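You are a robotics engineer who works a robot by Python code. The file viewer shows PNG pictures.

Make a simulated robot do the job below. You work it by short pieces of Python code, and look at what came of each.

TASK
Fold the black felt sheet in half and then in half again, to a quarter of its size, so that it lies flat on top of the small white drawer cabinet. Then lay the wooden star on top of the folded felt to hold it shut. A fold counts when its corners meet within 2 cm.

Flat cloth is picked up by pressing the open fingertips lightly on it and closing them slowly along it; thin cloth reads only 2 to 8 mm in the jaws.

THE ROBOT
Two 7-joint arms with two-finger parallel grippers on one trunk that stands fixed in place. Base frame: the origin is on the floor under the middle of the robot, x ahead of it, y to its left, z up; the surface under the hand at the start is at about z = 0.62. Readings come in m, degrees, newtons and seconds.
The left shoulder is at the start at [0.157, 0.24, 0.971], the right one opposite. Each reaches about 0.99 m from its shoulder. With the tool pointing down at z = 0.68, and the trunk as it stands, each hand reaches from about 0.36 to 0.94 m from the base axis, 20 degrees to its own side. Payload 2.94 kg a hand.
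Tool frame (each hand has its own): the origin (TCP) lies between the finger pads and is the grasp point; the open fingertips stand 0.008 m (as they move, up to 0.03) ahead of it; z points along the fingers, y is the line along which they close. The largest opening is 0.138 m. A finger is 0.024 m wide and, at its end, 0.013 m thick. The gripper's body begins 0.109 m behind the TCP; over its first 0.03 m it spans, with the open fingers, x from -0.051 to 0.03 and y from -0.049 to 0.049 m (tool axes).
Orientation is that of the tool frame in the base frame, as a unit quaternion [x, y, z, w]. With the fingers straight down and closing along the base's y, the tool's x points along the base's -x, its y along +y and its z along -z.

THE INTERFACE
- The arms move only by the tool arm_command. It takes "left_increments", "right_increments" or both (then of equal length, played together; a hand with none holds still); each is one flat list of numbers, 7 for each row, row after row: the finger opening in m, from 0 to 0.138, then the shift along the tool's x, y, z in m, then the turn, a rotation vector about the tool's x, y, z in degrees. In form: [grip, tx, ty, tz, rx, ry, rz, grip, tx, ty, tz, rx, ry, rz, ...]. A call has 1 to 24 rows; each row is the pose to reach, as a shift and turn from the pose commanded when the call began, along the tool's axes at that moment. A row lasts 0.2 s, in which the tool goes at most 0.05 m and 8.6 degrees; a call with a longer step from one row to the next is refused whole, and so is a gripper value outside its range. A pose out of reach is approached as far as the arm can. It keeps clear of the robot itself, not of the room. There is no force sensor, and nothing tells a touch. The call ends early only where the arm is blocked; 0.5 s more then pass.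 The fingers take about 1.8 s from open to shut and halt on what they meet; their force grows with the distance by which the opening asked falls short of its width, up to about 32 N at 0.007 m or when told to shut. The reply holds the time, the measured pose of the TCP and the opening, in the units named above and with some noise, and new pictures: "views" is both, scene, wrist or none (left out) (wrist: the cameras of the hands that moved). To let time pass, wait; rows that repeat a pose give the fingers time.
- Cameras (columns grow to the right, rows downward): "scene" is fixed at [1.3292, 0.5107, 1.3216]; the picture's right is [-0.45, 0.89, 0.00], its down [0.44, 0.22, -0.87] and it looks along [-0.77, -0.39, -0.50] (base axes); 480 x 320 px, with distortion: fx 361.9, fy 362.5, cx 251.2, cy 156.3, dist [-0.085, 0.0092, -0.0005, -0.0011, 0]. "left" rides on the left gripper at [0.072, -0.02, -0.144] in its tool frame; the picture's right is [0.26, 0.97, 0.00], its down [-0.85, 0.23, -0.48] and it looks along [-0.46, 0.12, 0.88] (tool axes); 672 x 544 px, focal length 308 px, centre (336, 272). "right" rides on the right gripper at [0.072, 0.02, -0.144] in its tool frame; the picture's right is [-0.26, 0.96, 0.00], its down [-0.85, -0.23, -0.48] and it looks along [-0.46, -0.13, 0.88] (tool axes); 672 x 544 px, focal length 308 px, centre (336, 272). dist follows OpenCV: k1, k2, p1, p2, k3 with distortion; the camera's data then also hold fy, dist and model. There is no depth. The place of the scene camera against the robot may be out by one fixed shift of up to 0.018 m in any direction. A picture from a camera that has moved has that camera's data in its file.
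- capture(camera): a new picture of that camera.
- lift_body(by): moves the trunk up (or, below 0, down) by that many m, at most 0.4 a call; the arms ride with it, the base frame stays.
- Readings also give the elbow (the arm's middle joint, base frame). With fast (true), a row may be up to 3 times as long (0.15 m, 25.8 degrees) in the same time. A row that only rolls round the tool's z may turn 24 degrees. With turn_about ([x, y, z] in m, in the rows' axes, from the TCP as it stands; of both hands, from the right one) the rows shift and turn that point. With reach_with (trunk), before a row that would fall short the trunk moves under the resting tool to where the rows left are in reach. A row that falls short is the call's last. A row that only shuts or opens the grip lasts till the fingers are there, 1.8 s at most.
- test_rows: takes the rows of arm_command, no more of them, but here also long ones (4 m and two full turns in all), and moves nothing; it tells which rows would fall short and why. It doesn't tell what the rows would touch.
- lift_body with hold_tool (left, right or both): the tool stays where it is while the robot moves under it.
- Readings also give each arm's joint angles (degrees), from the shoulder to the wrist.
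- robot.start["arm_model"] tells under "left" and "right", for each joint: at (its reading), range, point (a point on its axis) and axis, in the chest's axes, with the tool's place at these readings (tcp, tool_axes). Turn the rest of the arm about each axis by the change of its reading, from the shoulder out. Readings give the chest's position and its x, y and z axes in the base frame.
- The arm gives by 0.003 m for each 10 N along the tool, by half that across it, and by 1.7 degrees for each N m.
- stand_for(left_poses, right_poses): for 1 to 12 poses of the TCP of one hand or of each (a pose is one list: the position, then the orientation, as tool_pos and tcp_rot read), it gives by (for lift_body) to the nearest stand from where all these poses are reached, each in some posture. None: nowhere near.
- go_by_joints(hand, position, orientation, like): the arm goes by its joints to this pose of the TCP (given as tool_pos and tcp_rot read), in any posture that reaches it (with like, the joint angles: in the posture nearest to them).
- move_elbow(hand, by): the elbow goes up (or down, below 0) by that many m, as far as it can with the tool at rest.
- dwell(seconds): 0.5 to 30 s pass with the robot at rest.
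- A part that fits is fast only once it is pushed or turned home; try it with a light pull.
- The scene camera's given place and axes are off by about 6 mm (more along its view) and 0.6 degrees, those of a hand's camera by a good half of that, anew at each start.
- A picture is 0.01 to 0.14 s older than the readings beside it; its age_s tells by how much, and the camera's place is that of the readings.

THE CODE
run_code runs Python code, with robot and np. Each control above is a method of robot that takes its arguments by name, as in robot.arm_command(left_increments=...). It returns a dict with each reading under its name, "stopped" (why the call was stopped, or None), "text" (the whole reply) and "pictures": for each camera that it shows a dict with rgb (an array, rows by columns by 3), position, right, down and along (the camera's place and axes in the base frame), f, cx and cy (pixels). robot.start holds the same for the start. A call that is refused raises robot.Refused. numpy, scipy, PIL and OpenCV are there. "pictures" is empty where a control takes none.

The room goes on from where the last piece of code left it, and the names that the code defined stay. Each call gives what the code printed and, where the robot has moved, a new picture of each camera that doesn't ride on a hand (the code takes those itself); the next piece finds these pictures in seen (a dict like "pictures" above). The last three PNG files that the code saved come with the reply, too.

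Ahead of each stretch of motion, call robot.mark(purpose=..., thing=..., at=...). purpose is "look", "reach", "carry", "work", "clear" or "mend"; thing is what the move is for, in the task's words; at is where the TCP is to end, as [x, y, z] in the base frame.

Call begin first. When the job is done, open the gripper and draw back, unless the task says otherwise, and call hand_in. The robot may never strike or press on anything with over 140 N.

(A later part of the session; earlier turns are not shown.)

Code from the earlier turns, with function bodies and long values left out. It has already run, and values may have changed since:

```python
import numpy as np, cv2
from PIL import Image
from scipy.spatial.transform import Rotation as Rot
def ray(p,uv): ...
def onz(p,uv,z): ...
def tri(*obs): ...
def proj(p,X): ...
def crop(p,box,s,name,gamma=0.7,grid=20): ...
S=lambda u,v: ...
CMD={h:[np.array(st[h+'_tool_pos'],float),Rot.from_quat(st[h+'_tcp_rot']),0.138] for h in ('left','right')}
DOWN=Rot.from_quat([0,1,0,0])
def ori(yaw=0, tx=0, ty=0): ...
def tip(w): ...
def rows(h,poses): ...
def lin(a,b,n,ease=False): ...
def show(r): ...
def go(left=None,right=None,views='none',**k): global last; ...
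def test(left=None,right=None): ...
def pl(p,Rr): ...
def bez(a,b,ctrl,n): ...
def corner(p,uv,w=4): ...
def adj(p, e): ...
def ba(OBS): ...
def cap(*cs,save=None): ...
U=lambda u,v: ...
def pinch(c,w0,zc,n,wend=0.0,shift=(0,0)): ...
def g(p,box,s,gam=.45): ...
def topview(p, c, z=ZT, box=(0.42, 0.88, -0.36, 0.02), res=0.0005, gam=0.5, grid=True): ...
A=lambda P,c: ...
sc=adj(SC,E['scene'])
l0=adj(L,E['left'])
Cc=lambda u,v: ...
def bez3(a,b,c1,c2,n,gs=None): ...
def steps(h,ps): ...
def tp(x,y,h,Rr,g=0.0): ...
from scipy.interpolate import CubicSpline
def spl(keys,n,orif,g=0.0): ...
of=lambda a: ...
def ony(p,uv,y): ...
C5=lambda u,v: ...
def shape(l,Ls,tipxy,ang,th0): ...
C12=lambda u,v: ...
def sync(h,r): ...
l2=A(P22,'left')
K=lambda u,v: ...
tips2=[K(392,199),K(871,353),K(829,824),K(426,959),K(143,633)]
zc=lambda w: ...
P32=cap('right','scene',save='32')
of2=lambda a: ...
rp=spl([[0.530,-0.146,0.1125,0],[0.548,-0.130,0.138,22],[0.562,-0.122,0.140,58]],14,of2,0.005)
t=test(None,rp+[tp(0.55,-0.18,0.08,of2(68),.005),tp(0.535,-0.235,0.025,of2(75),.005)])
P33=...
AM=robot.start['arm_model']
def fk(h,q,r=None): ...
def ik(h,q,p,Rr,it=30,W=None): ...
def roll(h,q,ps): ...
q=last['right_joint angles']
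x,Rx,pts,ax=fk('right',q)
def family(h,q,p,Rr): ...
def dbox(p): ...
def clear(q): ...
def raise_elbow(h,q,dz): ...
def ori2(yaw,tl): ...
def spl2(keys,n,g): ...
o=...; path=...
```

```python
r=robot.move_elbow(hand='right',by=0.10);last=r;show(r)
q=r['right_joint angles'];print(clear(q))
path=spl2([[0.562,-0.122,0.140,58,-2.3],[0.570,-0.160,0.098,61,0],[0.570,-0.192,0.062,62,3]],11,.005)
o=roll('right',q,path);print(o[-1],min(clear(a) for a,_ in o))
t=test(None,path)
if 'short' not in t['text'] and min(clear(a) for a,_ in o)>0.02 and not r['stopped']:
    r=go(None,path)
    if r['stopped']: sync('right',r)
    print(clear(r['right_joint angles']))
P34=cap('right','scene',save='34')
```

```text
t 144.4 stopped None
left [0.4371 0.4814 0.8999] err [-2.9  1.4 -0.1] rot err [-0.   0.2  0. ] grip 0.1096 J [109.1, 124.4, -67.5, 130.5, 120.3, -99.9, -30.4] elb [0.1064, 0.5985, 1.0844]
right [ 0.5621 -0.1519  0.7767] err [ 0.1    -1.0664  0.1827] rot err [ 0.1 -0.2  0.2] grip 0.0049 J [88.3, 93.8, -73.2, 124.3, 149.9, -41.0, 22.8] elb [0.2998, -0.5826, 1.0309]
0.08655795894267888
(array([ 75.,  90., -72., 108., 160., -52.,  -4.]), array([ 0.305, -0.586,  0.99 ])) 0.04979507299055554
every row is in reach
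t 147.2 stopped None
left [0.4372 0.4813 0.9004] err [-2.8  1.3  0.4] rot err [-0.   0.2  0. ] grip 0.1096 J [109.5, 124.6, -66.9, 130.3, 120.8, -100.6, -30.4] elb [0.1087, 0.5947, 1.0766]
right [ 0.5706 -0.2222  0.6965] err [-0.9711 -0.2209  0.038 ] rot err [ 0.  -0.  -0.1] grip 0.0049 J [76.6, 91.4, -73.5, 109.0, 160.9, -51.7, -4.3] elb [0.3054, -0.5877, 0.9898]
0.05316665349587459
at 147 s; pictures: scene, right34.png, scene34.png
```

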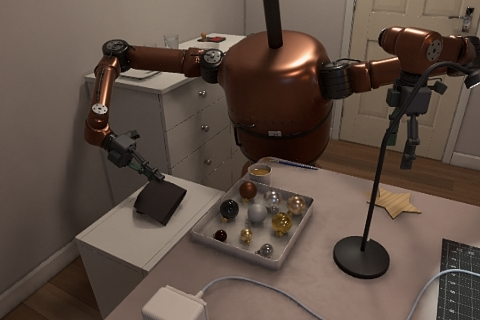

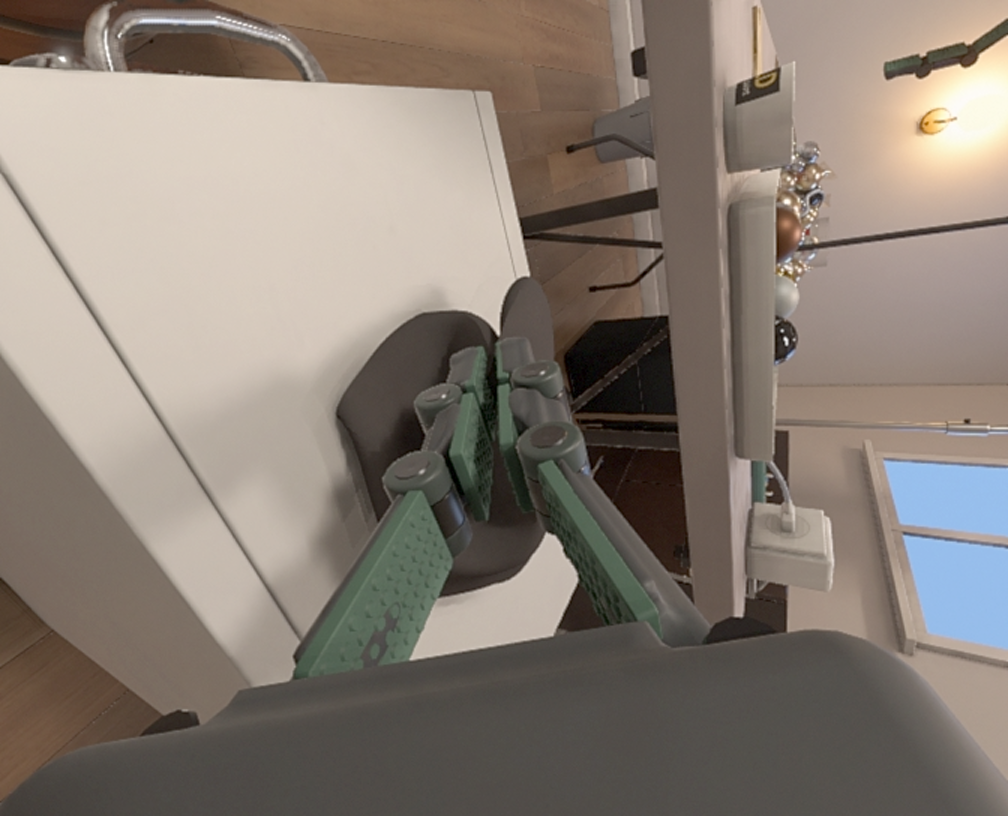

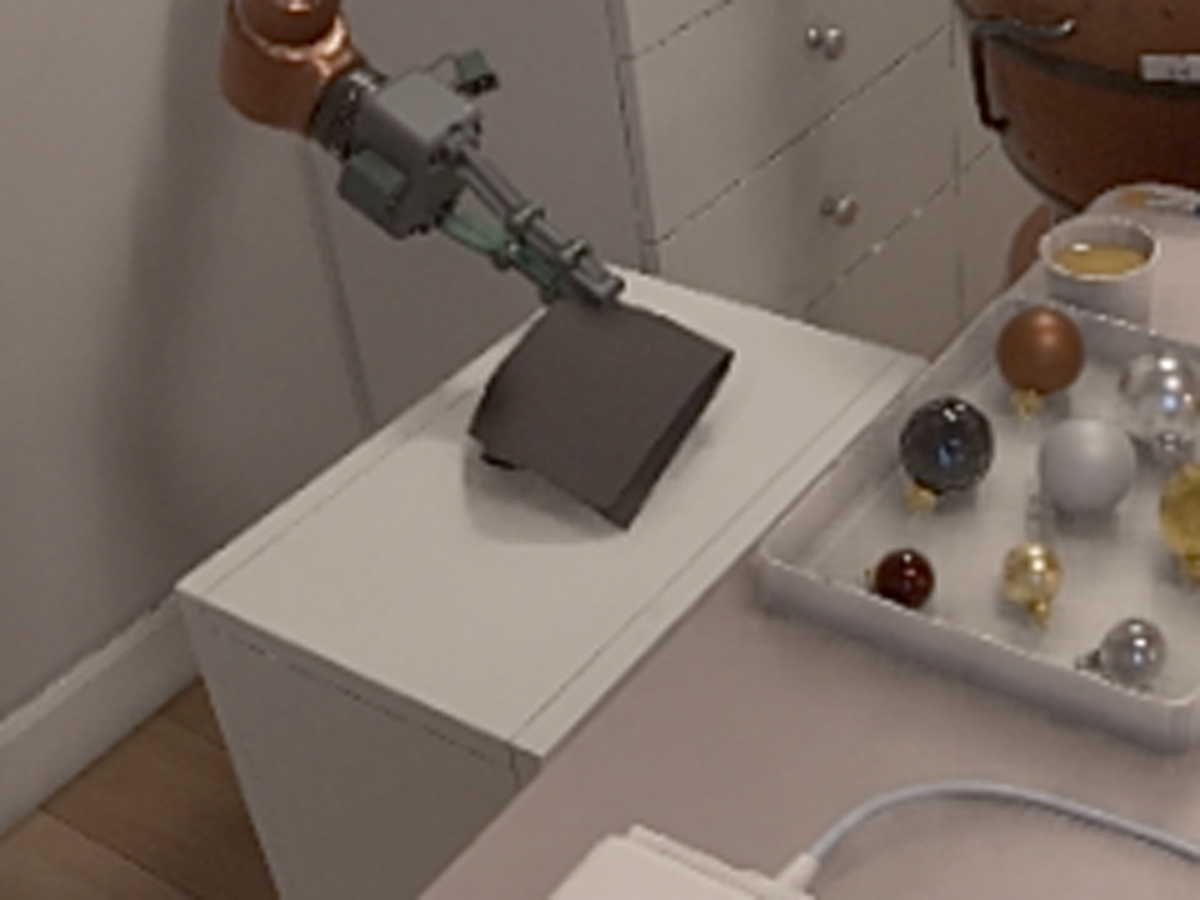

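```python
r4=A(P34,'right');r3=A(P33,'right')
for z in (0.62,0.635): print('P33',onz(r3,U(277,520),z),onz(r3,U(281,474),z),'scene',onz(sc,C5(588,420),z))
print(tri((r3,U(277,520)),(sc,C5(588,420))))
for uv in [(338,412),(375,525),(420,315),(490,325),(445,595),(545,540)]: print(uv,onz(r4,U(*uv),0.621))
for uv in [(627,528),(485,458),(515,470),(470,430)]: print(uv,onz(sc,C5(*uv),0.618))
print('top crease corner',tri((r4,U(528,277)),(sc,C5(735,352))))
crop(P34['right'],(190,160,420,420),4,'a.png',gamma=.4)
crop(P34['scene'],(120,165,200,235),14,'b.png',gamma=.35,grid=5)
crop(P33['right'],(170,160,420,420),4,'c.png',gamma=.4)
```

```text
P33 [ 0.623  -0.1859  0.62  ] [ 0.6024 -0.1703  0.62  ] scene [ 0.6179 -0.1907  0.62  ]
P33 [ 0.615  -0.1904  0.635 ] [ 0.5957 -0.1758  0.635 ] scene [ 0.6328 -0.176   0.635 ]
(array([ 0.6212, -0.1871,  0.6235]), [0.0002, 0.0002])
(338, 412) [ 0.571 -0.23   0.621]
(375, 525) [ 0.6278 -0.2366  0.621 ]
(420, 315) [ 0.5521 -0.1617  0.621 ]
(490, 325) [ 0.5799 -0.1013  0.621 ]
(445, 595) [ 0.6986 -0.215   0.621 ]
(545, 540) [ 0.761  -0.1032  0.621 ]
(627, 528) [ 0.6908 -0.1016  0.618 ]
(485, 458) [ 0.6779 -0.2258  0.618 ]
(515, 470) [ 0.6785 -0.2003  0.618 ]
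(470, 430) [ 0.6598 -0.2549  0.618 ]
top crease corner (array([ 0.5528, -0.1133,  0.6597]), [0.0023, 0.0023])
at 147 s; pictures: a.png, b.png, c.png
```

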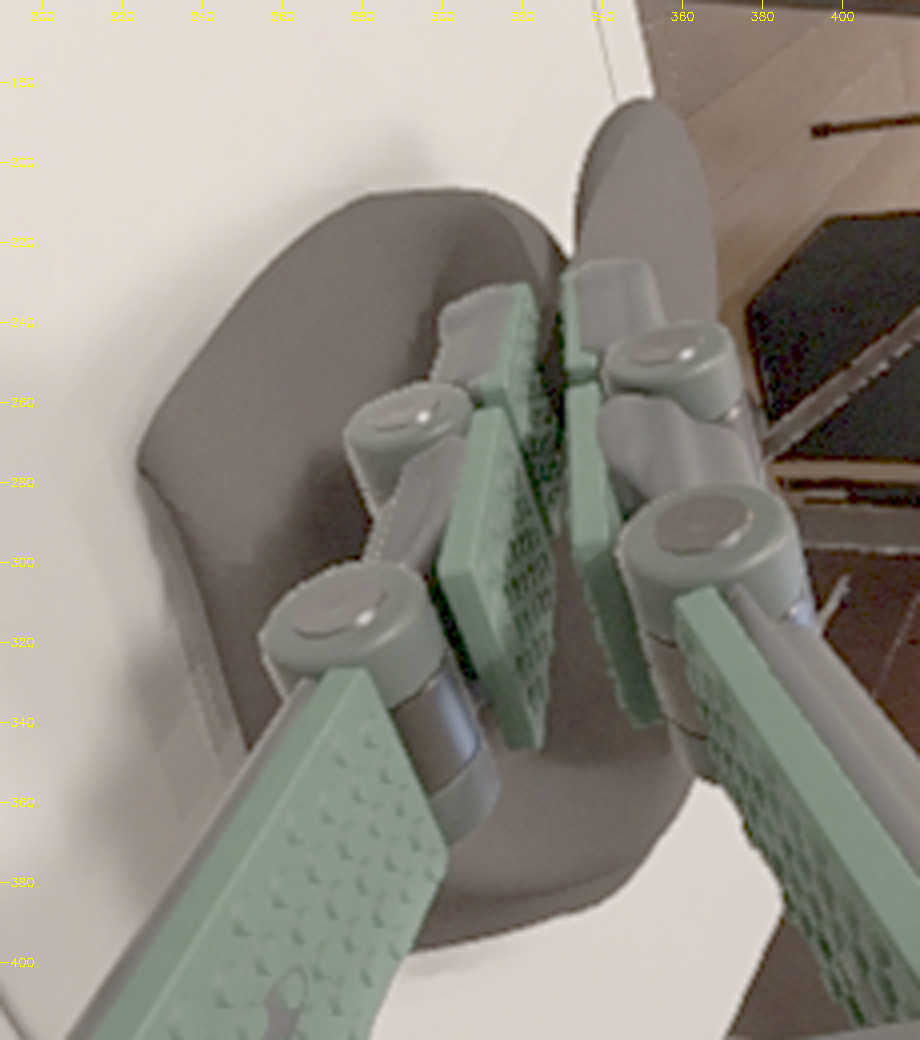

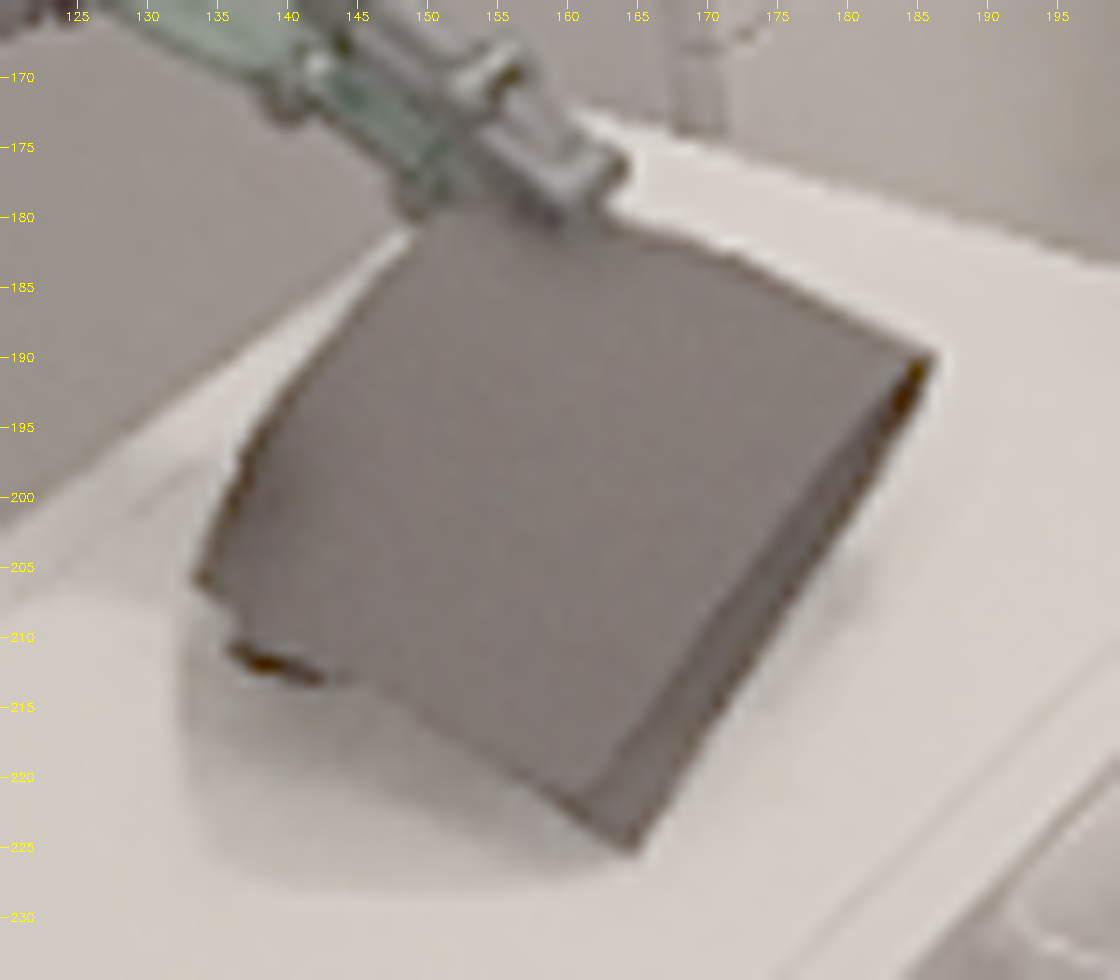

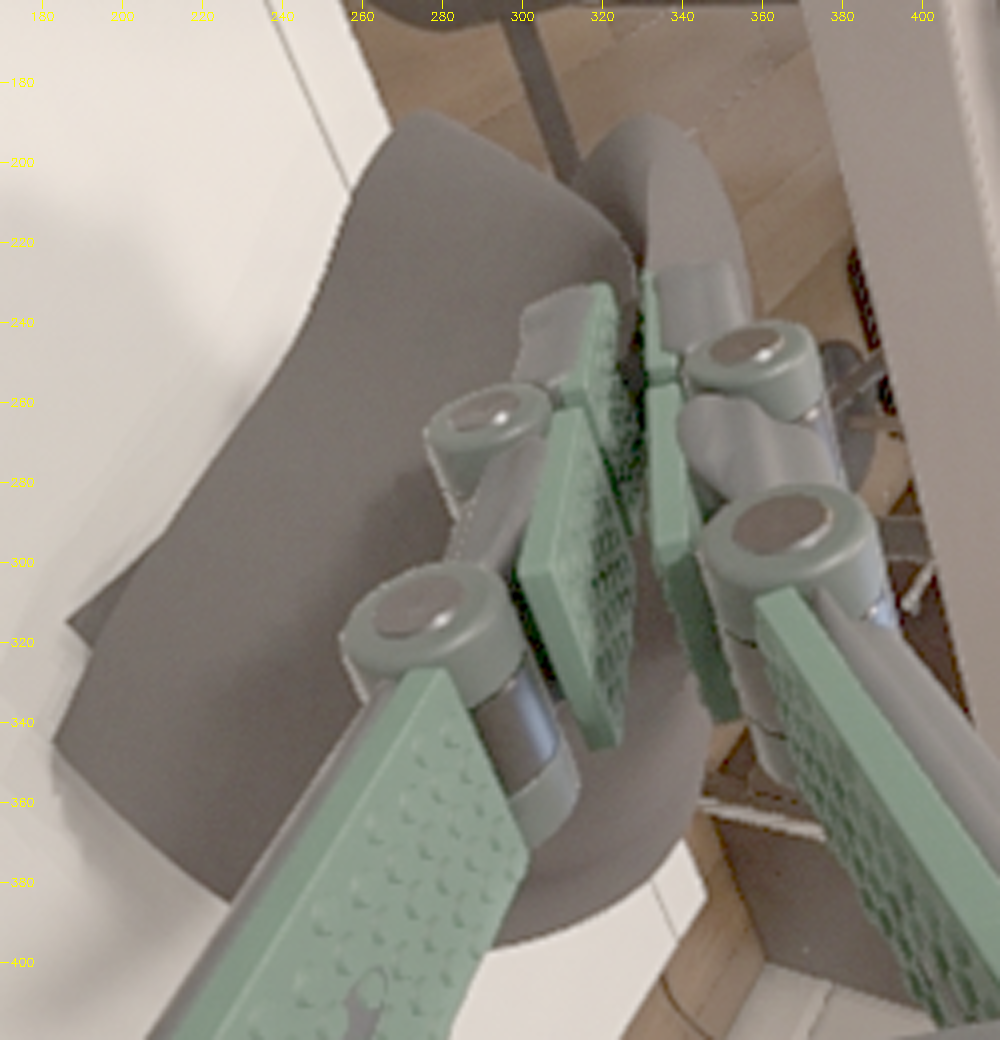

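```python
q=last['right_joint angles']
for xx,yy,hh,tl,yaw in ((.505,-.268,.045,55,3),(.505,-.268,.045,50,10),(.505,-.268,.035,58,12),(.505,-.268,.045,45,3)):
    path=spl2([[0.570,-0.192,0.062,62,3],[(xx+.57)/2,(yy-.192)/2,(hh+.066)/2,(62+tl)/2,(yaw+3)/2],[xx,yy,hh,tl,yaw]],12,.005)
    o=roll('right',q,path);print((xx,yy,tl,yaw),o[-1],round(min(clear(a) for a,_ in o),3),max(a[4] for a,_ in o))
    test(None,path)
```

```text
(0.505, -0.268, 55, 3) (array([ 74., 103., -76., 116., 158., -53.,  -8.]), array([ 0.241, -0.603,  1.031])) 0.052 160.0
every row is in reach
(0.505, -0.268, 50, 10) (array([ 78., 101., -76., 116., 150., -58.,  -3.]), array([ 0.256, -0.599,  1.028])) 0.053 160.0
every row is in reach
(0.505, -0.268, 58, 12) (array([ 73.,  96., -75., 107., 158., -63., -14.]), array([ 0.274, -0.598,  1.005])) 0.052 160.0
every row is in reach
(0.505, -0.268, 45, 3) (array([ 80., 105., -77., 124., 143., -50.,   8.]), array([ 0.233, -0.602,  1.045])) 0.055 160.0
every row is in reach
at 147 s; pictures: scene
```

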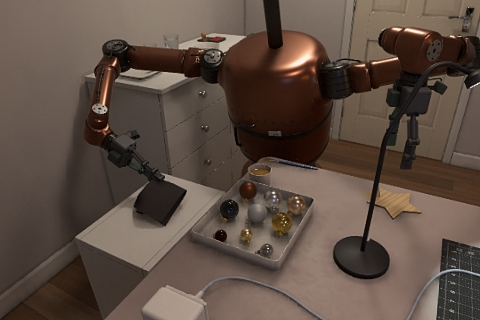

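```python
path=spl2([[0.570,-0.192,0.062,62,3],[0.540,-0.230,0.056,60,3.5],[0.508,-0.265,0.040,59,4]],14,.005)
o=roll('right',q,path);print(o[-1],min(clear(a) for a,_ in o))
robot.mark(purpose='work',thing='fold the black felt sheet in half again: draw the lower half flat',at=list(map(float,path[-1][0])))
r=go(None,path)
if r['stopped']: sync('right',r)
P35=cap('right','scene',save='35')
```

```text
(array([ 71., 100., -76., 111., 162., -56., -13.]), array([ 0.253, -0.602,  1.018])) 0.05243136492445872
t 150.3 stopped None
left [0.4372 0.4812 0.9005] err [-2.8  1.2  0.5] rot err [-0.   0.2  0. ] grip 0.1096 J [109.5, 124.6, -66.9, 130.3, 120.8, -100.6, -30.4] elb [0.1087, 0.5947, 1.0766]
right [ 0.51   -0.2937  0.6754] err [-0.033   0.3727 -0.6113] rot err [ 0.1 -0.1 -0.4] grip 0.0049 J [69.6, 100.6, -73.9, 111.5, 162.4, -56.1, -13.6] elb [0.2498, -0.6023, 1.0151]
at 151 s; pictures: scene, right35.png, scene35.png
```

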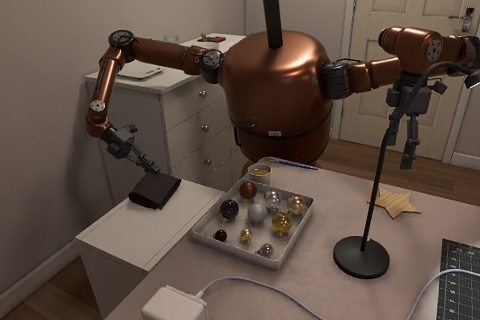

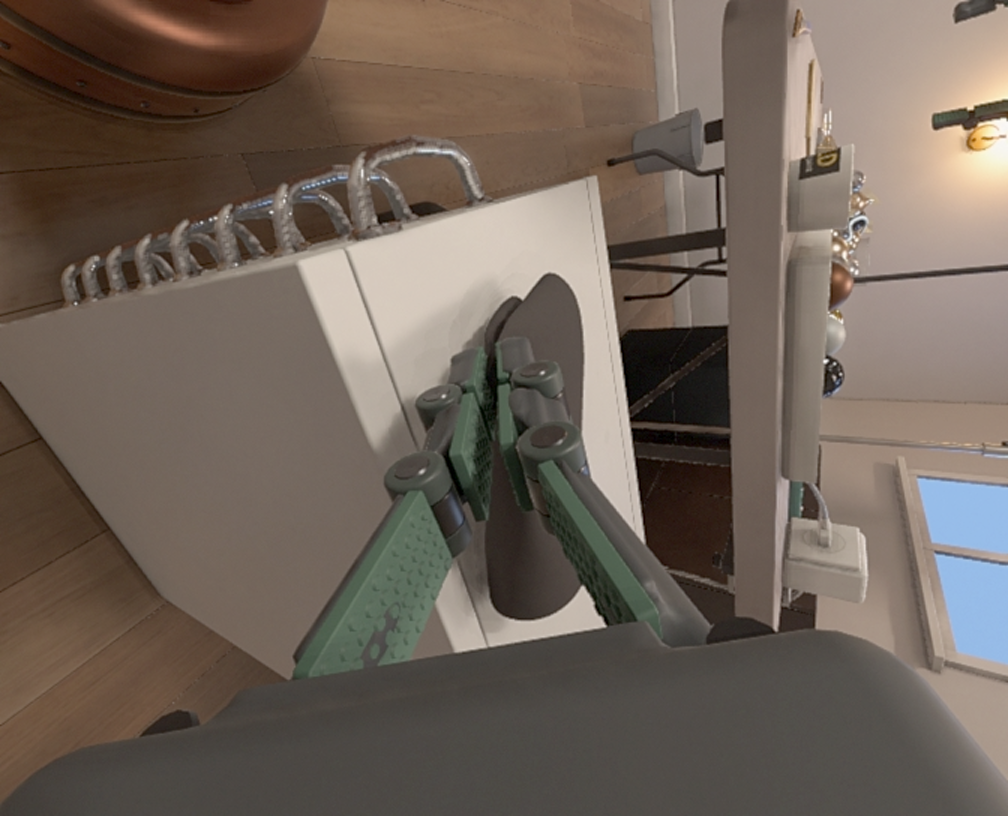

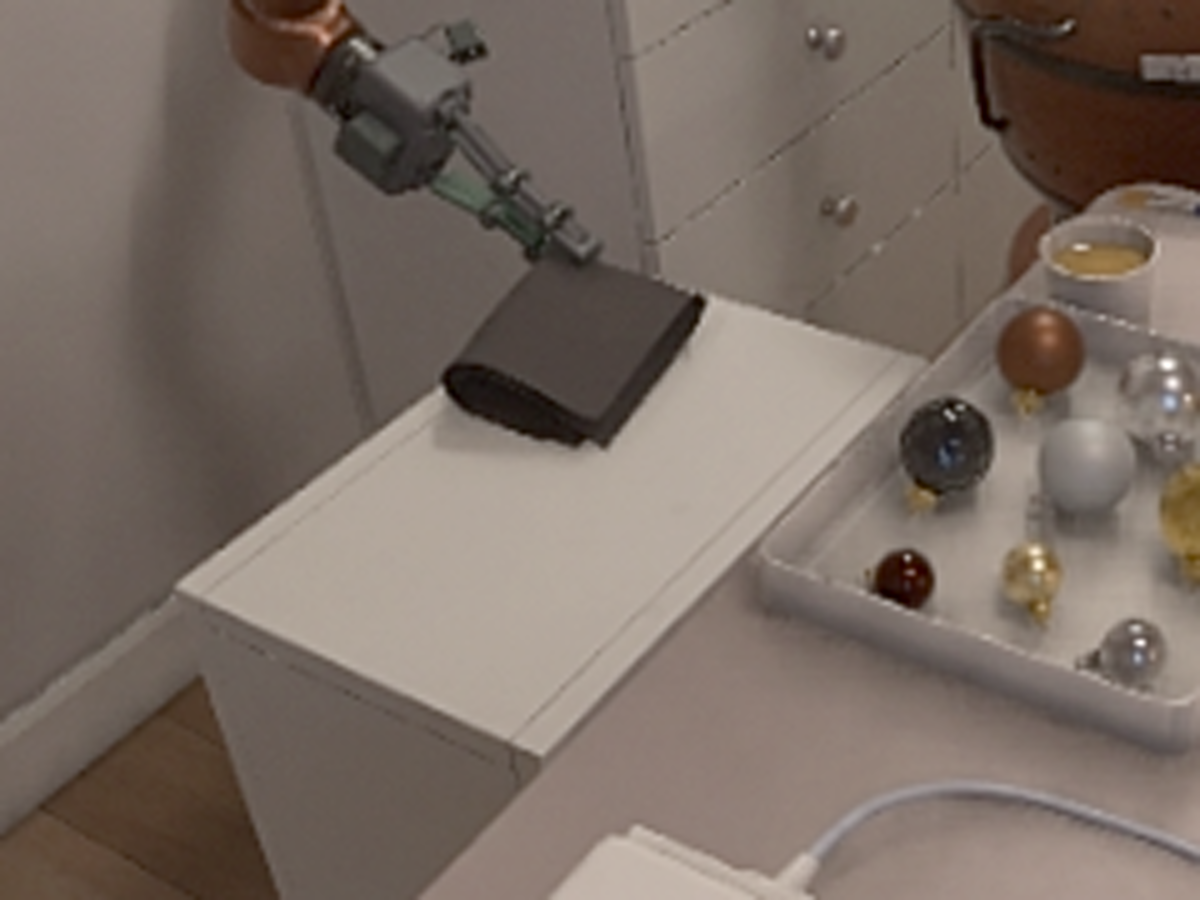

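```python
def avg(c,n=8):
    ps=[robot.capture(camera=c)['pictures'][c] for _ in range(n)];p=dict(ps[-1]);p['rgb']=np.mean([x['rgb'].astype(float) for x in ps],0);return p
S36=avg('scene')
def cropf(p,box,s,name,lo=0,hi=120,gam=.7,grid=5):
    q=dict(p);q['rgb']=np.clip((p['rgb']-lo)/(hi-lo),0,1)*255;crop(q,box,s,name,gamma=gam,grid=grid)
cropf(S36,(120,160,195,220),16,'a.png',lo=10,hi=110)
Image.fromarray(topview(S36,'scene',z=.620,res=.0003,box=(0.44,0.72,-0.34,-0.10),gam=.4)).save('b.png')
crop(cap('right')['right'],(290,160,430,430),4,'c.png',gamma=.5)
```

```text
at 151 s; pictures: a.png, b.png, c.png
```

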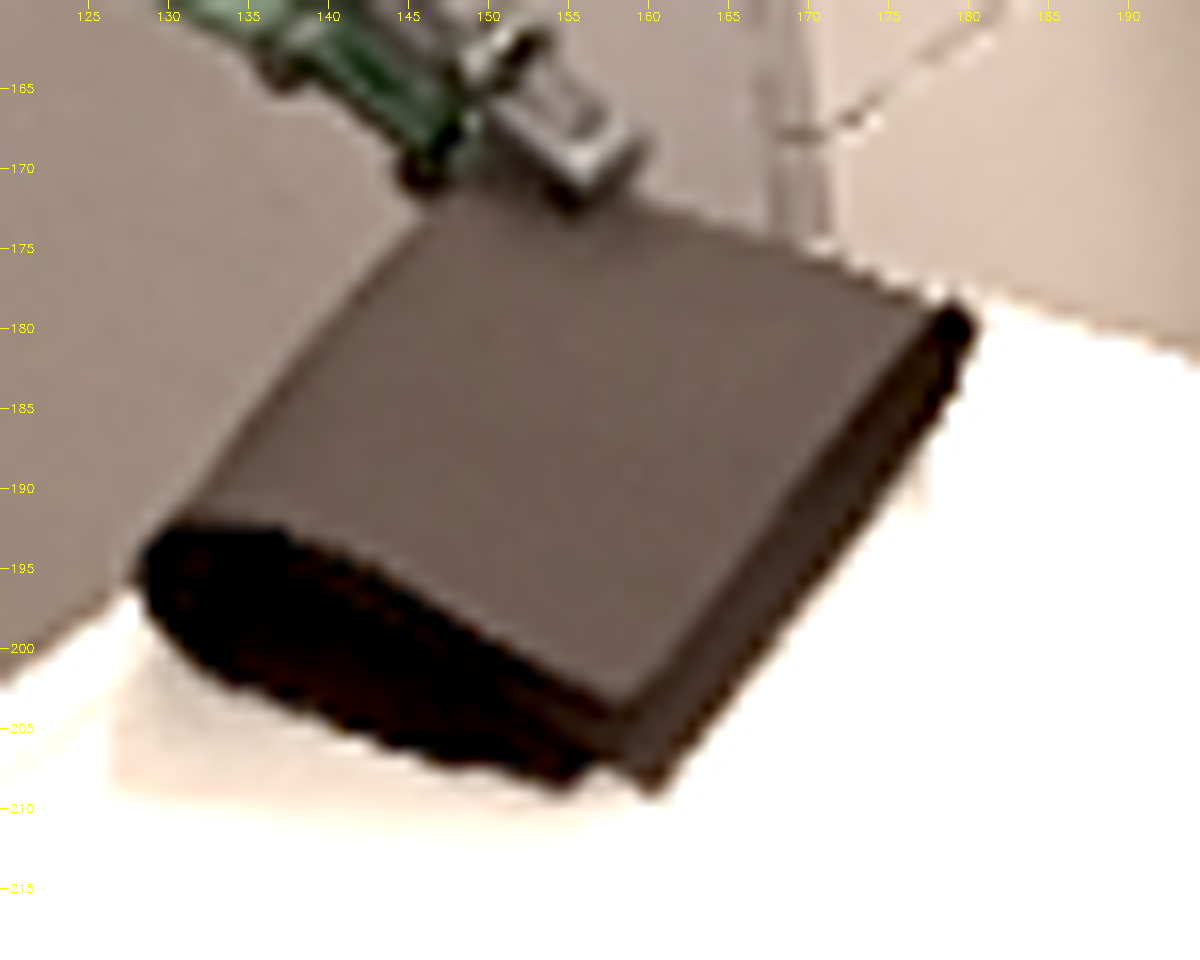

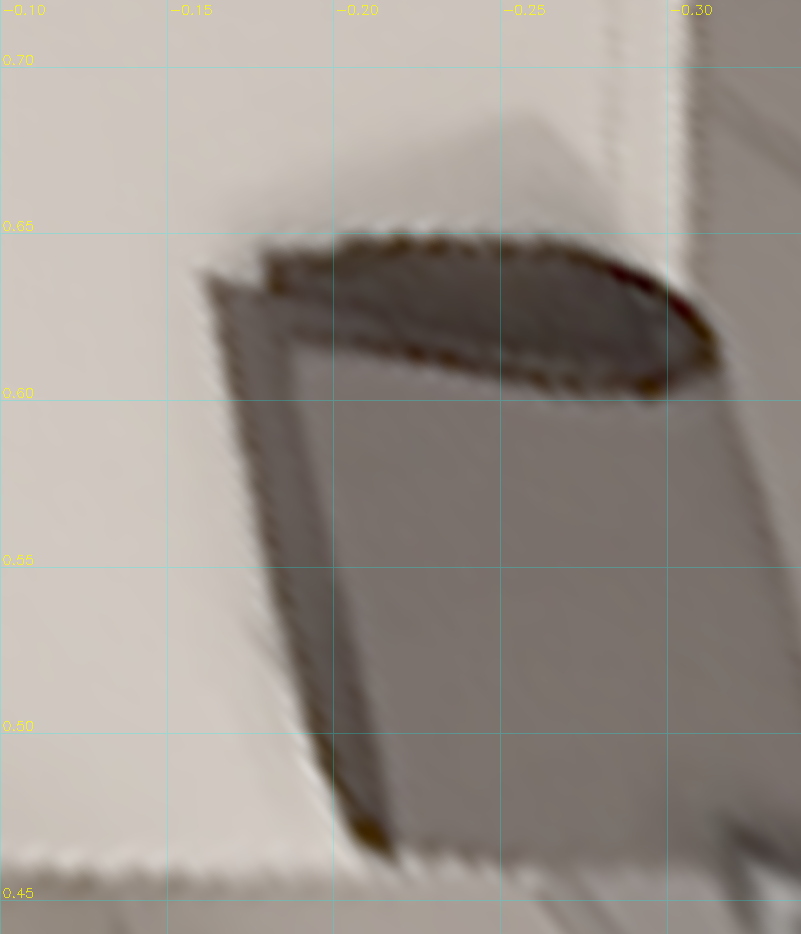

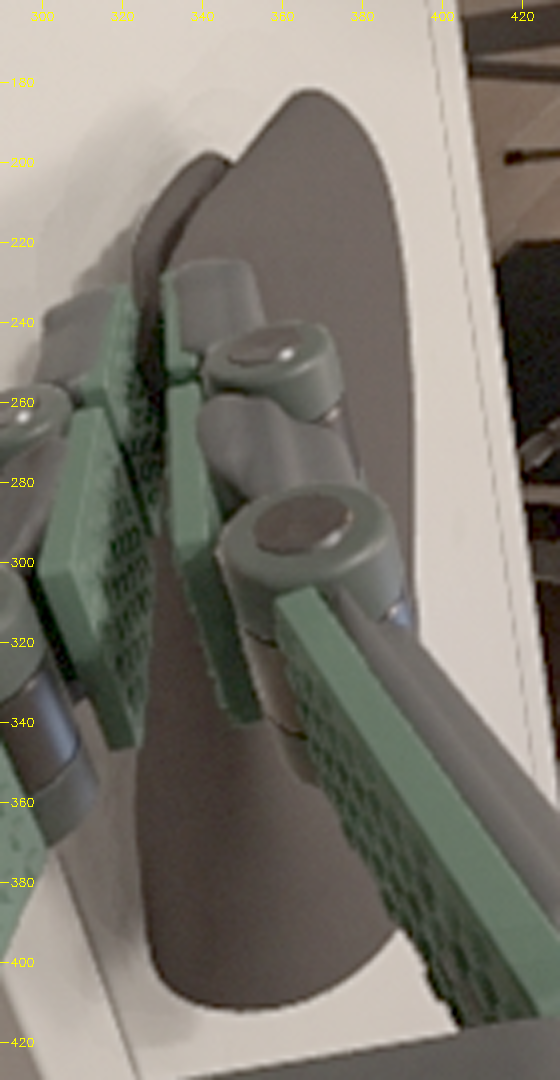

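```python
q=last['right_joint angles']
path=spl2([[0.508,-0.265,0.040,59,4],[0.526,-0.261,0.031,60,4],[0.548,-0.252,0.025,61,4]],10,.005)
o=roll('right',q,path);print(o[-1],min(clear(a) for a,_ in o))
t=test(None,path)
if 'short' not in t['text']:
    robot.mark(purpose='carry',thing='folded black felt sheet, down onto the cabinet top',at=list(map(float,path[-1][0])))
    r=go(None,path)
    if r['stopped']: sync('right',r)
    S37=avg('scene');P37=cap('right')
    cropf(S37,(115,165,190,225),16,'a.png',lo=5,hi=130,gam=.55)
    Image.fromarray(topview(S37,'scene',z=.620,res=.0003,box=(0.47,0.75,-0.34,-0.10),gam=.4)).save('b.png')
    crop(P37['right'],(290,160,430,430),4,'c.png',gamma=.5)
```

```text
(array([ 70.,  93., -73., 104., 162., -58., -13.]), array([ 0.288, -0.595,  0.986])) 0.041006795953484325
every row is in reach
t 153.4 stopped None
left [0.4373 0.4812 0.9004] err [-2.7  1.2  0.4] rot err [-0.   0.2  0. ] grip 0.1096 J [109.5, 124.6, -66.9, 130.4, 120.8, -100.6, -30.4] elb [0.1087, 0.5947, 1.0766]
right [ 0.549  -0.2818  0.6595] err [-1.0744 -0.1354 -0.4835] rot err [-0.  -0.2 -0. ] grip 0.0049 J [69.6, 93.4, -72.6, 104.0, 161.8, -57.9, -13.1] elb [0.2849, -0.5951, 0.9854]
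at 153 s; pictures: scene, a.png, b.png, c.png
```

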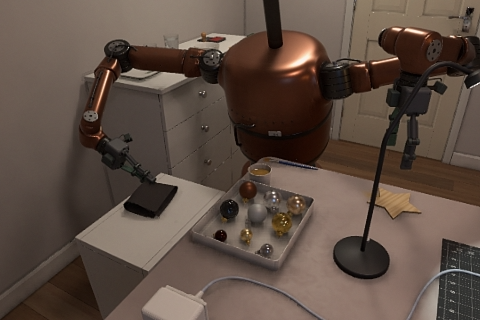

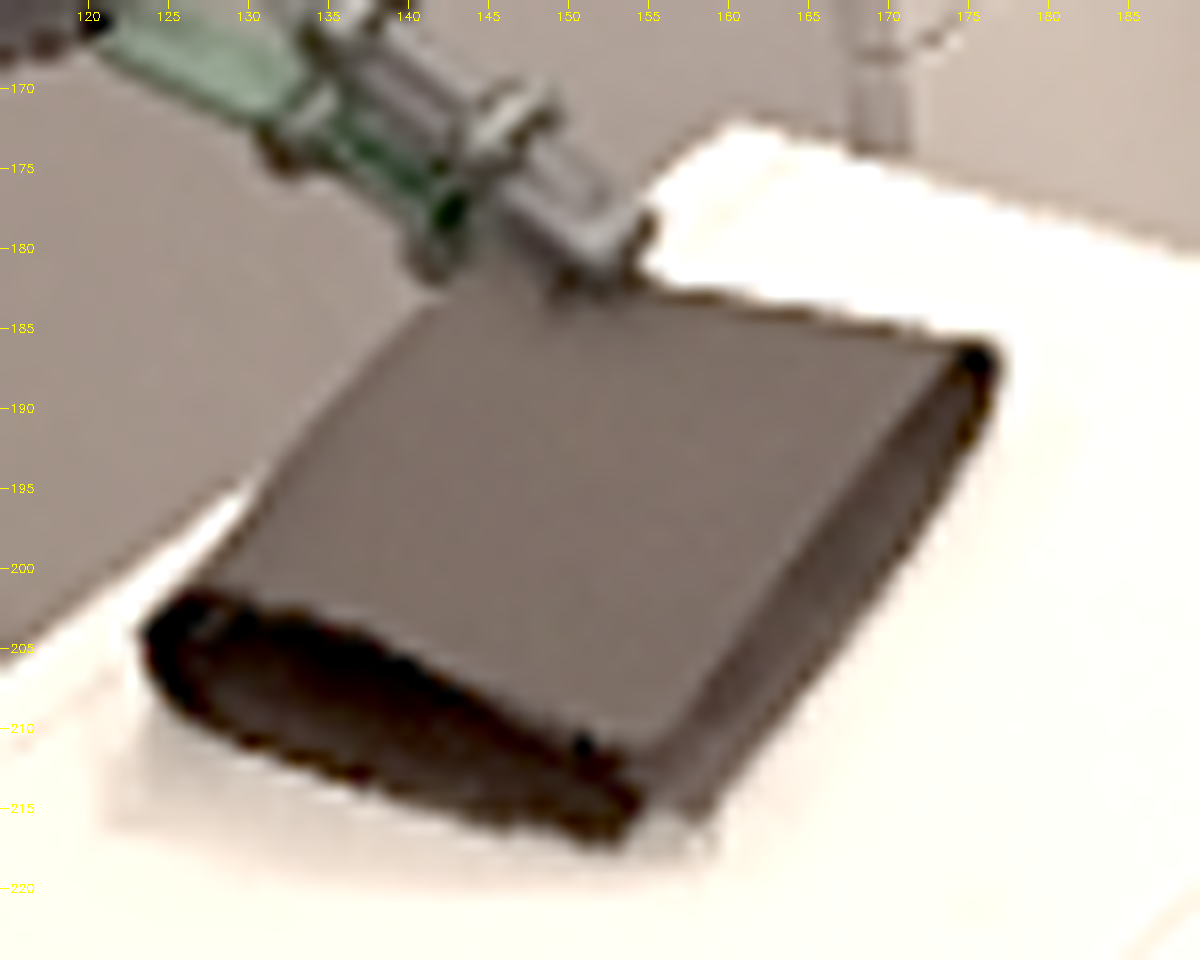

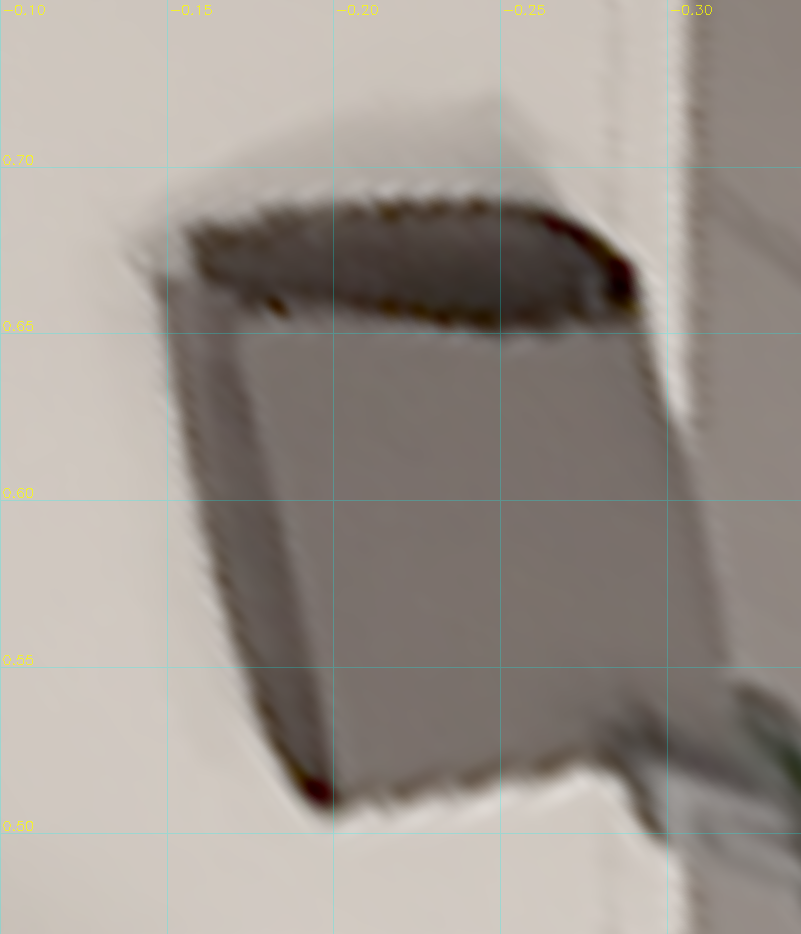

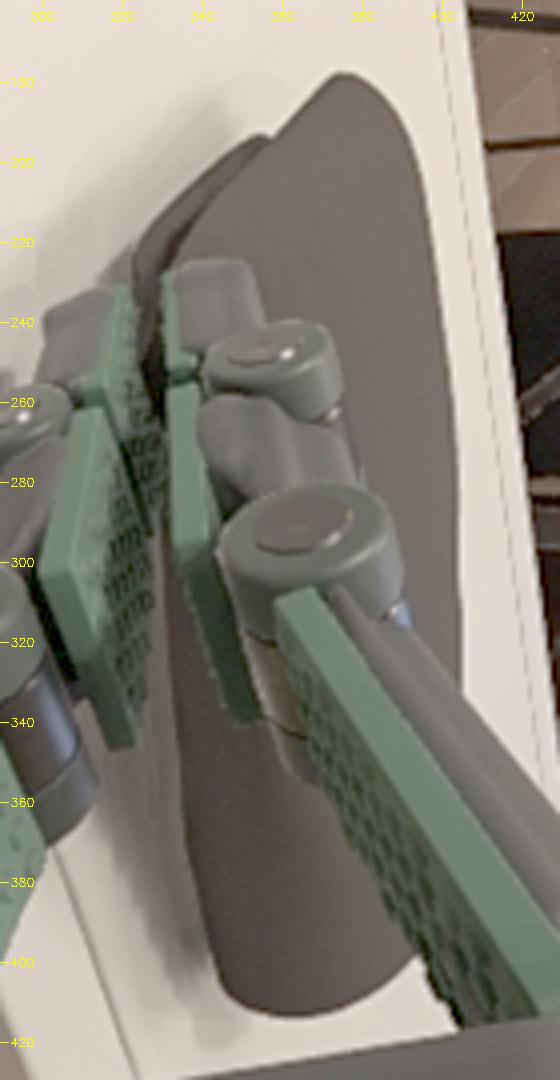

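```python
RS=ori(-101.9)
lp=bez(CMD['left'],[[0.4425,0.4855,0.800],RS,.106],[0.442,0.485,0.86],8)
t=test(lp+[[[0.4425,0.4855,0.76],RS,.09]])
if 'short' not in t['text']:
    robot.mark(purpose='reach',thing='wooden star',at=[0.4425,0.4855,0.765])
    r=go(lp,None)
    if r['stopped']: sync('left',r)
    P38=cap('left')
    crop(P38['left'],(180,40,520,340),3,'a.png',gamma=.8)
```

```text
every row is in reach
t 156.4 stopped None
left [0.4419 0.4839 0.7999] err [-0.6 -1.6 -0.1] rot err [-0.   0.4 -0. ] grip 0.1065 J [102.4, 126.0, -78.5, 136.6, 110.0, -84.8, -68.8] elb [0.0987, 0.5938, 1.0803]
right [ 0.549  -0.2819  0.6593] err [-1.0744 -0.2354 -0.6835] rot err [-0.2 -0.2 -0. ] grip 0.0049 J [69.6, 93.4, -72.6, 104.0, 161.8, -57.8, -13.1] elb [0.2849, -0.5951, 0.9854]
at 156 s; pictures: scene, a.png
```

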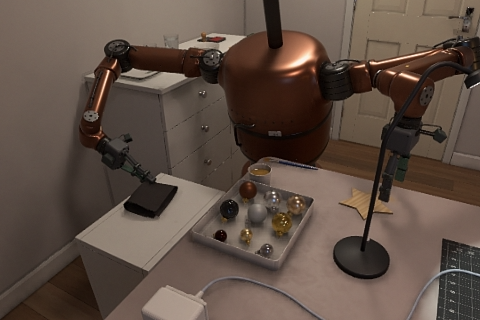

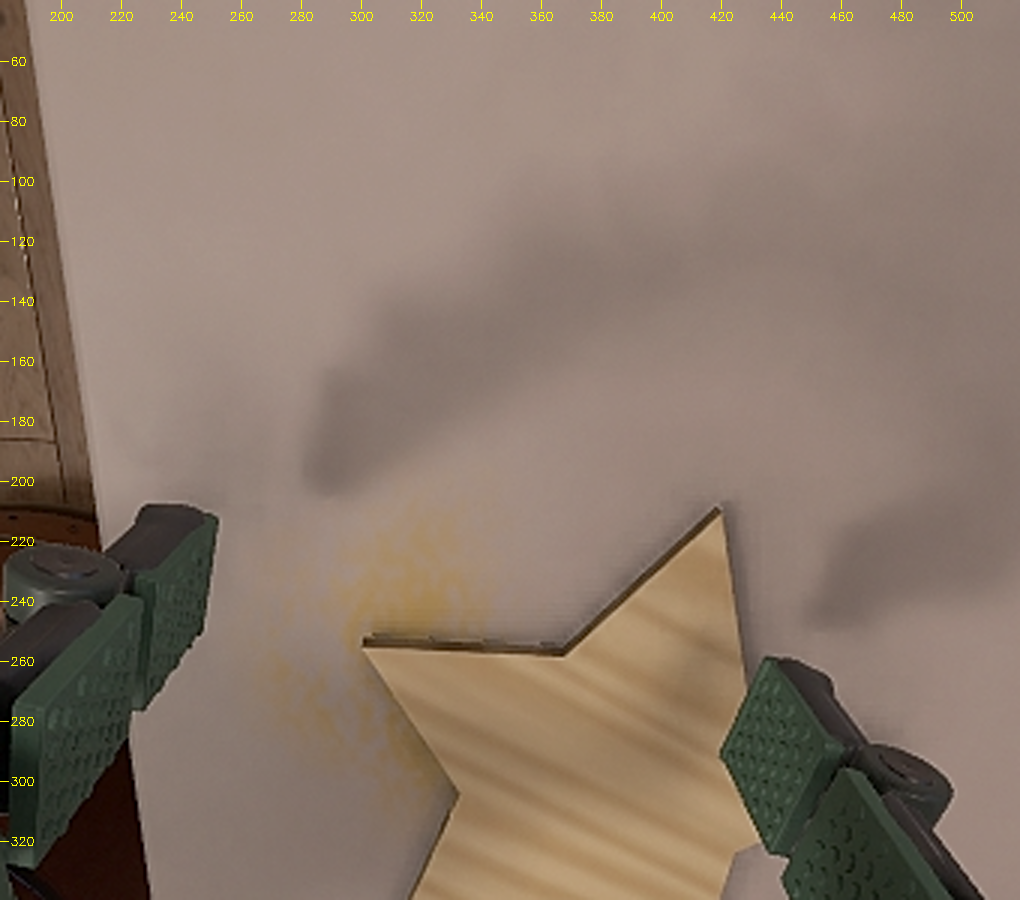

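```python
print(last['text'])
P39=cap('left','scene',save=None)
Image.fromarray(g(P39['left'],(0,0,672,544),1.6,.8)).save('a.png')
Image.fromarray(np.vstack([g(p,(240,120,480,290),4.5,.7) for p in (S37,P39['scene'])])).save('b.png')
```

```text
clock: 156.4
left_tool_pos: [0.4419, 0.4839, 0.7999]
left_tcp_rot: [0.777, 0.63, -0.003, -0.002]
left_grip_width: 0.1065
left_joint angles: [102.4, 126.0, -78.5, 136.6, 110.0, -84.8, -68.8]
left_elbow: [0.0987, 0.5938, 1.0803]
right_tool_pos: [0.549, -0.2819, 0.6593]
right_tcp_rot: [-0.031, 0.862, 0.506, -0.016]
right_grip_width: 0.0049
right_joint angles: [69.6, 93.4, -72.6, 104.0, 161.8, -57.8, -13.1]
right_elbow: [0.2849, -0.5951, 0.9854]
left joints allow a turn about the tool's z of: [100.0, -240.0]
trunk travel left (down, up): [-0.125, 0.61]
chest position: [0.1109, -0.0015, 0.9515]
chest axes: [[0.9509, 0.0, -0.3096], [0.0, 1.0, 0.0], [0.3096, 0.0, 0.9509]]
at 156 s; pictures: a.png, b.png
```

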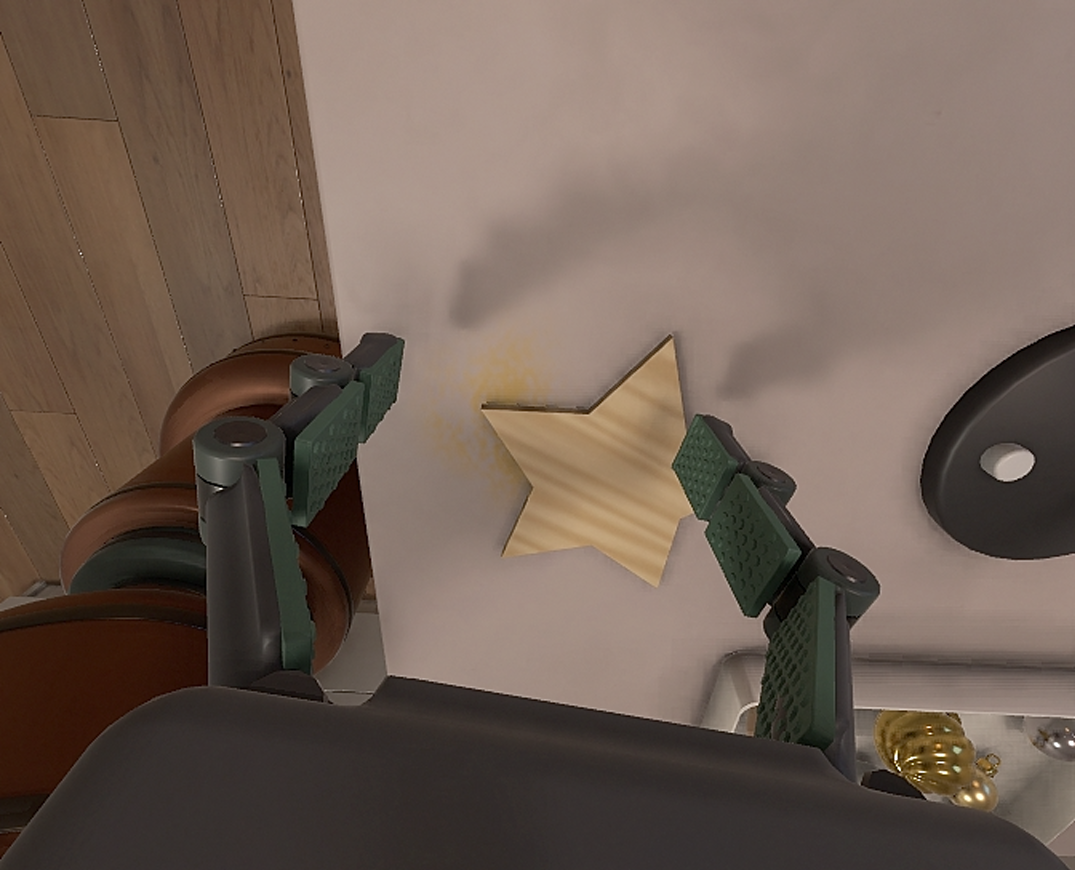

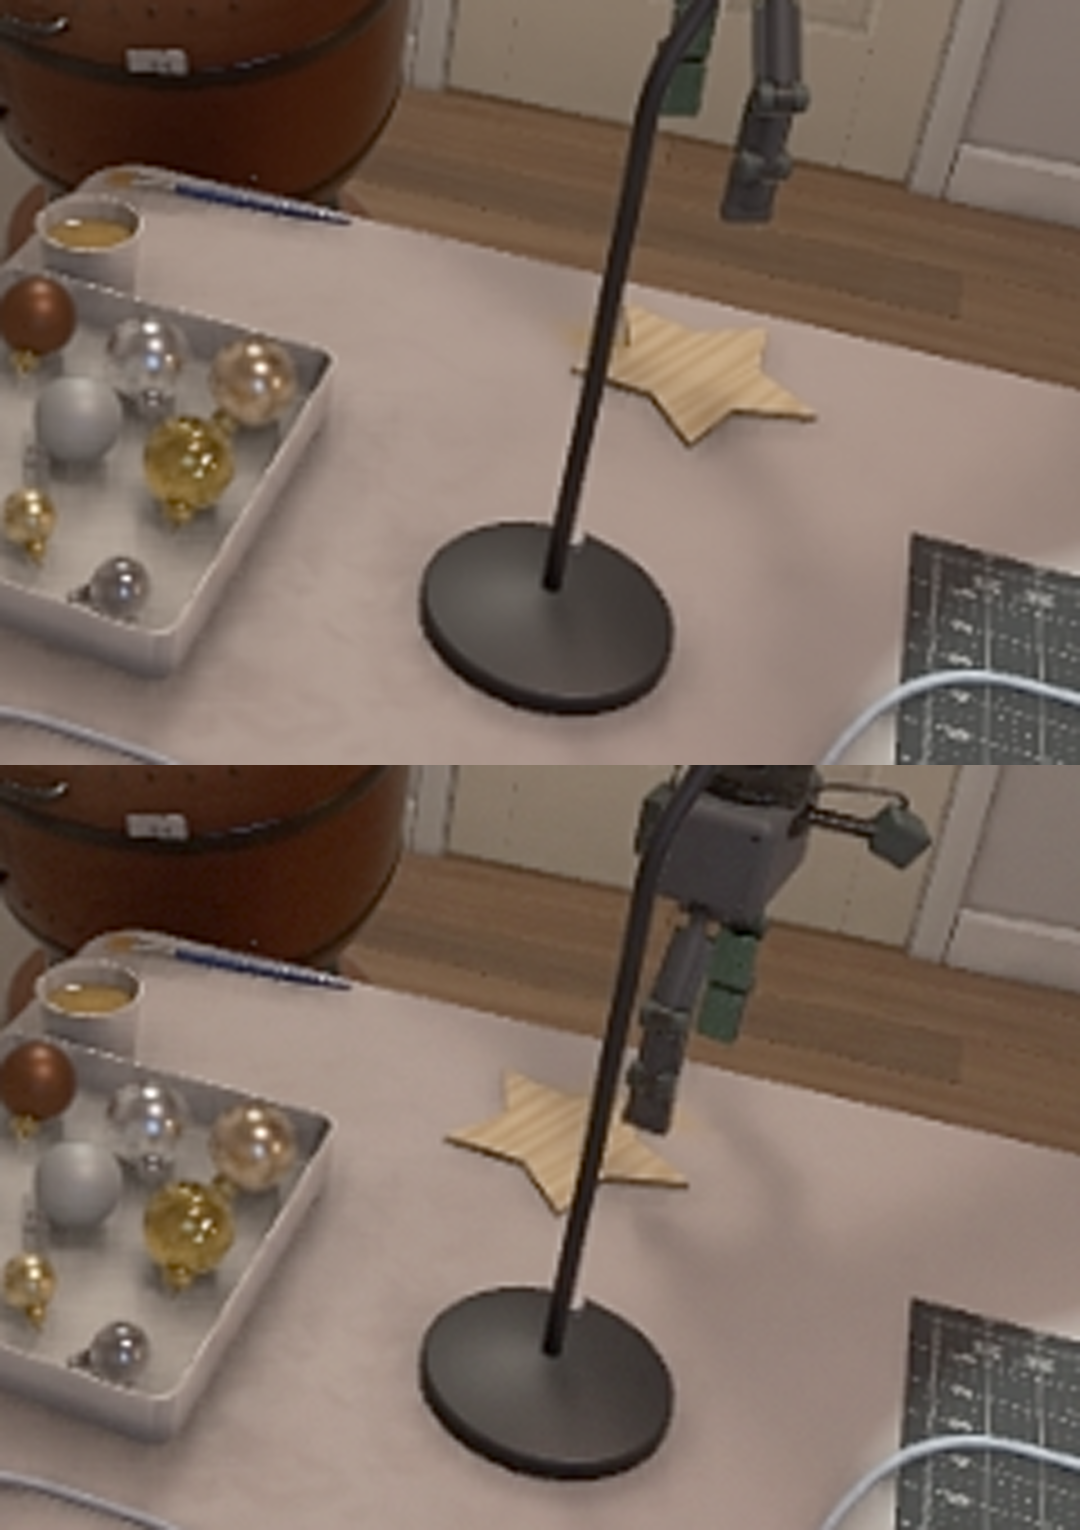

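```python
l3=A(P39,'left')
crop(P39['left'],(280,190,470,390),5,'a.png',gamma=.8)
V=lambda u,v:((u+.5)/1.6-.5,(v+.5)/1.6-.5)
pts=dict(t1=V(671,337),t2=V(482,408),t3=V(501,557),t4=V(657,587),n1=V(591,413),n2=V(531,486),n3=V(591,545),n4=V(680,519))
for z in (0.74,0.745,0.75):
    W={k:onz(l3,v,z) for k,v in pts.items()}
    print(z,{k:v[:2] for k,v in W.items()})
    print('  tip-tip',[round(np.linalg.norm(W[a]-W[b]),4) for a,b in (('t1','t2'),('t2','t3'),('t3','t4'),('t1','t3'),('t2','t4'),('t1','t4'))])
    T=np.array([onz(l2,uv,z) for uv in tips2]);print('  earlier',np.mean([np.linalg.norm(T[i]-T[i-1]) for i in range(5)]),np.mean([np.linalg.norm(T[i]-T[i-2]) for i in range(5)]))
# paint stain and lamp switch as fixed marks
print('switch',tri((l3,V(1008,459)),(l0,(527,250))))
```

```text
0.74 {'t1': array([0.4938, 0.4993]), 't2': array([0.4131, 0.4609]), 't3': array([0.4238, 0.371 ]), 't4': array([0.5131, 0.3539]), 'n1': array([0.4636, 0.4613]), 'n2': array([0.4379, 0.4189]), 'n3': array([0.4722, 0.3825]), 'n4': array([0.5167, 0.4028])}
  tip-tip [np.float64(0.0893), np.float64(0.0905), np.float64(0.0908), np.float64(0.1461), np.float64(0.1464), np.float64(0.1466)]
  earlier 0.0893843456441011 0.14462690581300242
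0.745 {'t1': array([0.4924, 0.5008]), 't2': array([0.4136, 0.4633]), 't3': array([0.4241, 0.3756]), 't4': array([0.5111, 0.359 ]), 'n1': array([0.4629, 0.4637]), 'n2': array([0.4378, 0.4223]), 'n3': array([0.4713, 0.3868]), 'n4': array([0.5147, 0.4066])}
  tip-tip [np.float64(0.0872), np.float64(0.0883), np.float64(0.0886), np.float64(0.1426), np.float64(0.1428), np.float64(0.1431)]
  earlier 0.08791963933961536 0.142256961286183
0.75 {'t1': array([0.4909, 0.5022]), 't2': array([0.4142, 0.4657]), 't3': array([0.4243, 0.3802]), 't4': array([0.5092, 0.364 ]), 'n1': array([0.4621, 0.4661]), 'n2': array([0.4377, 0.4258]), 'n3': array([0.4703, 0.3911]), 'n4': array([0.5126, 0.4105])}
  tip-tip [np.float64(0.085), np.float64(0.0861), np.float64(0.0864), np.float64(0.139), np.float64(0.1392), np.float64(0.1395)]
  earlier 0.0864549330351296 0.1398870167593636
switch (array([0.6425, 0.4615, 0.7636]), [0.0008, 0.0008])
at 156 s; pictures: a.png
```

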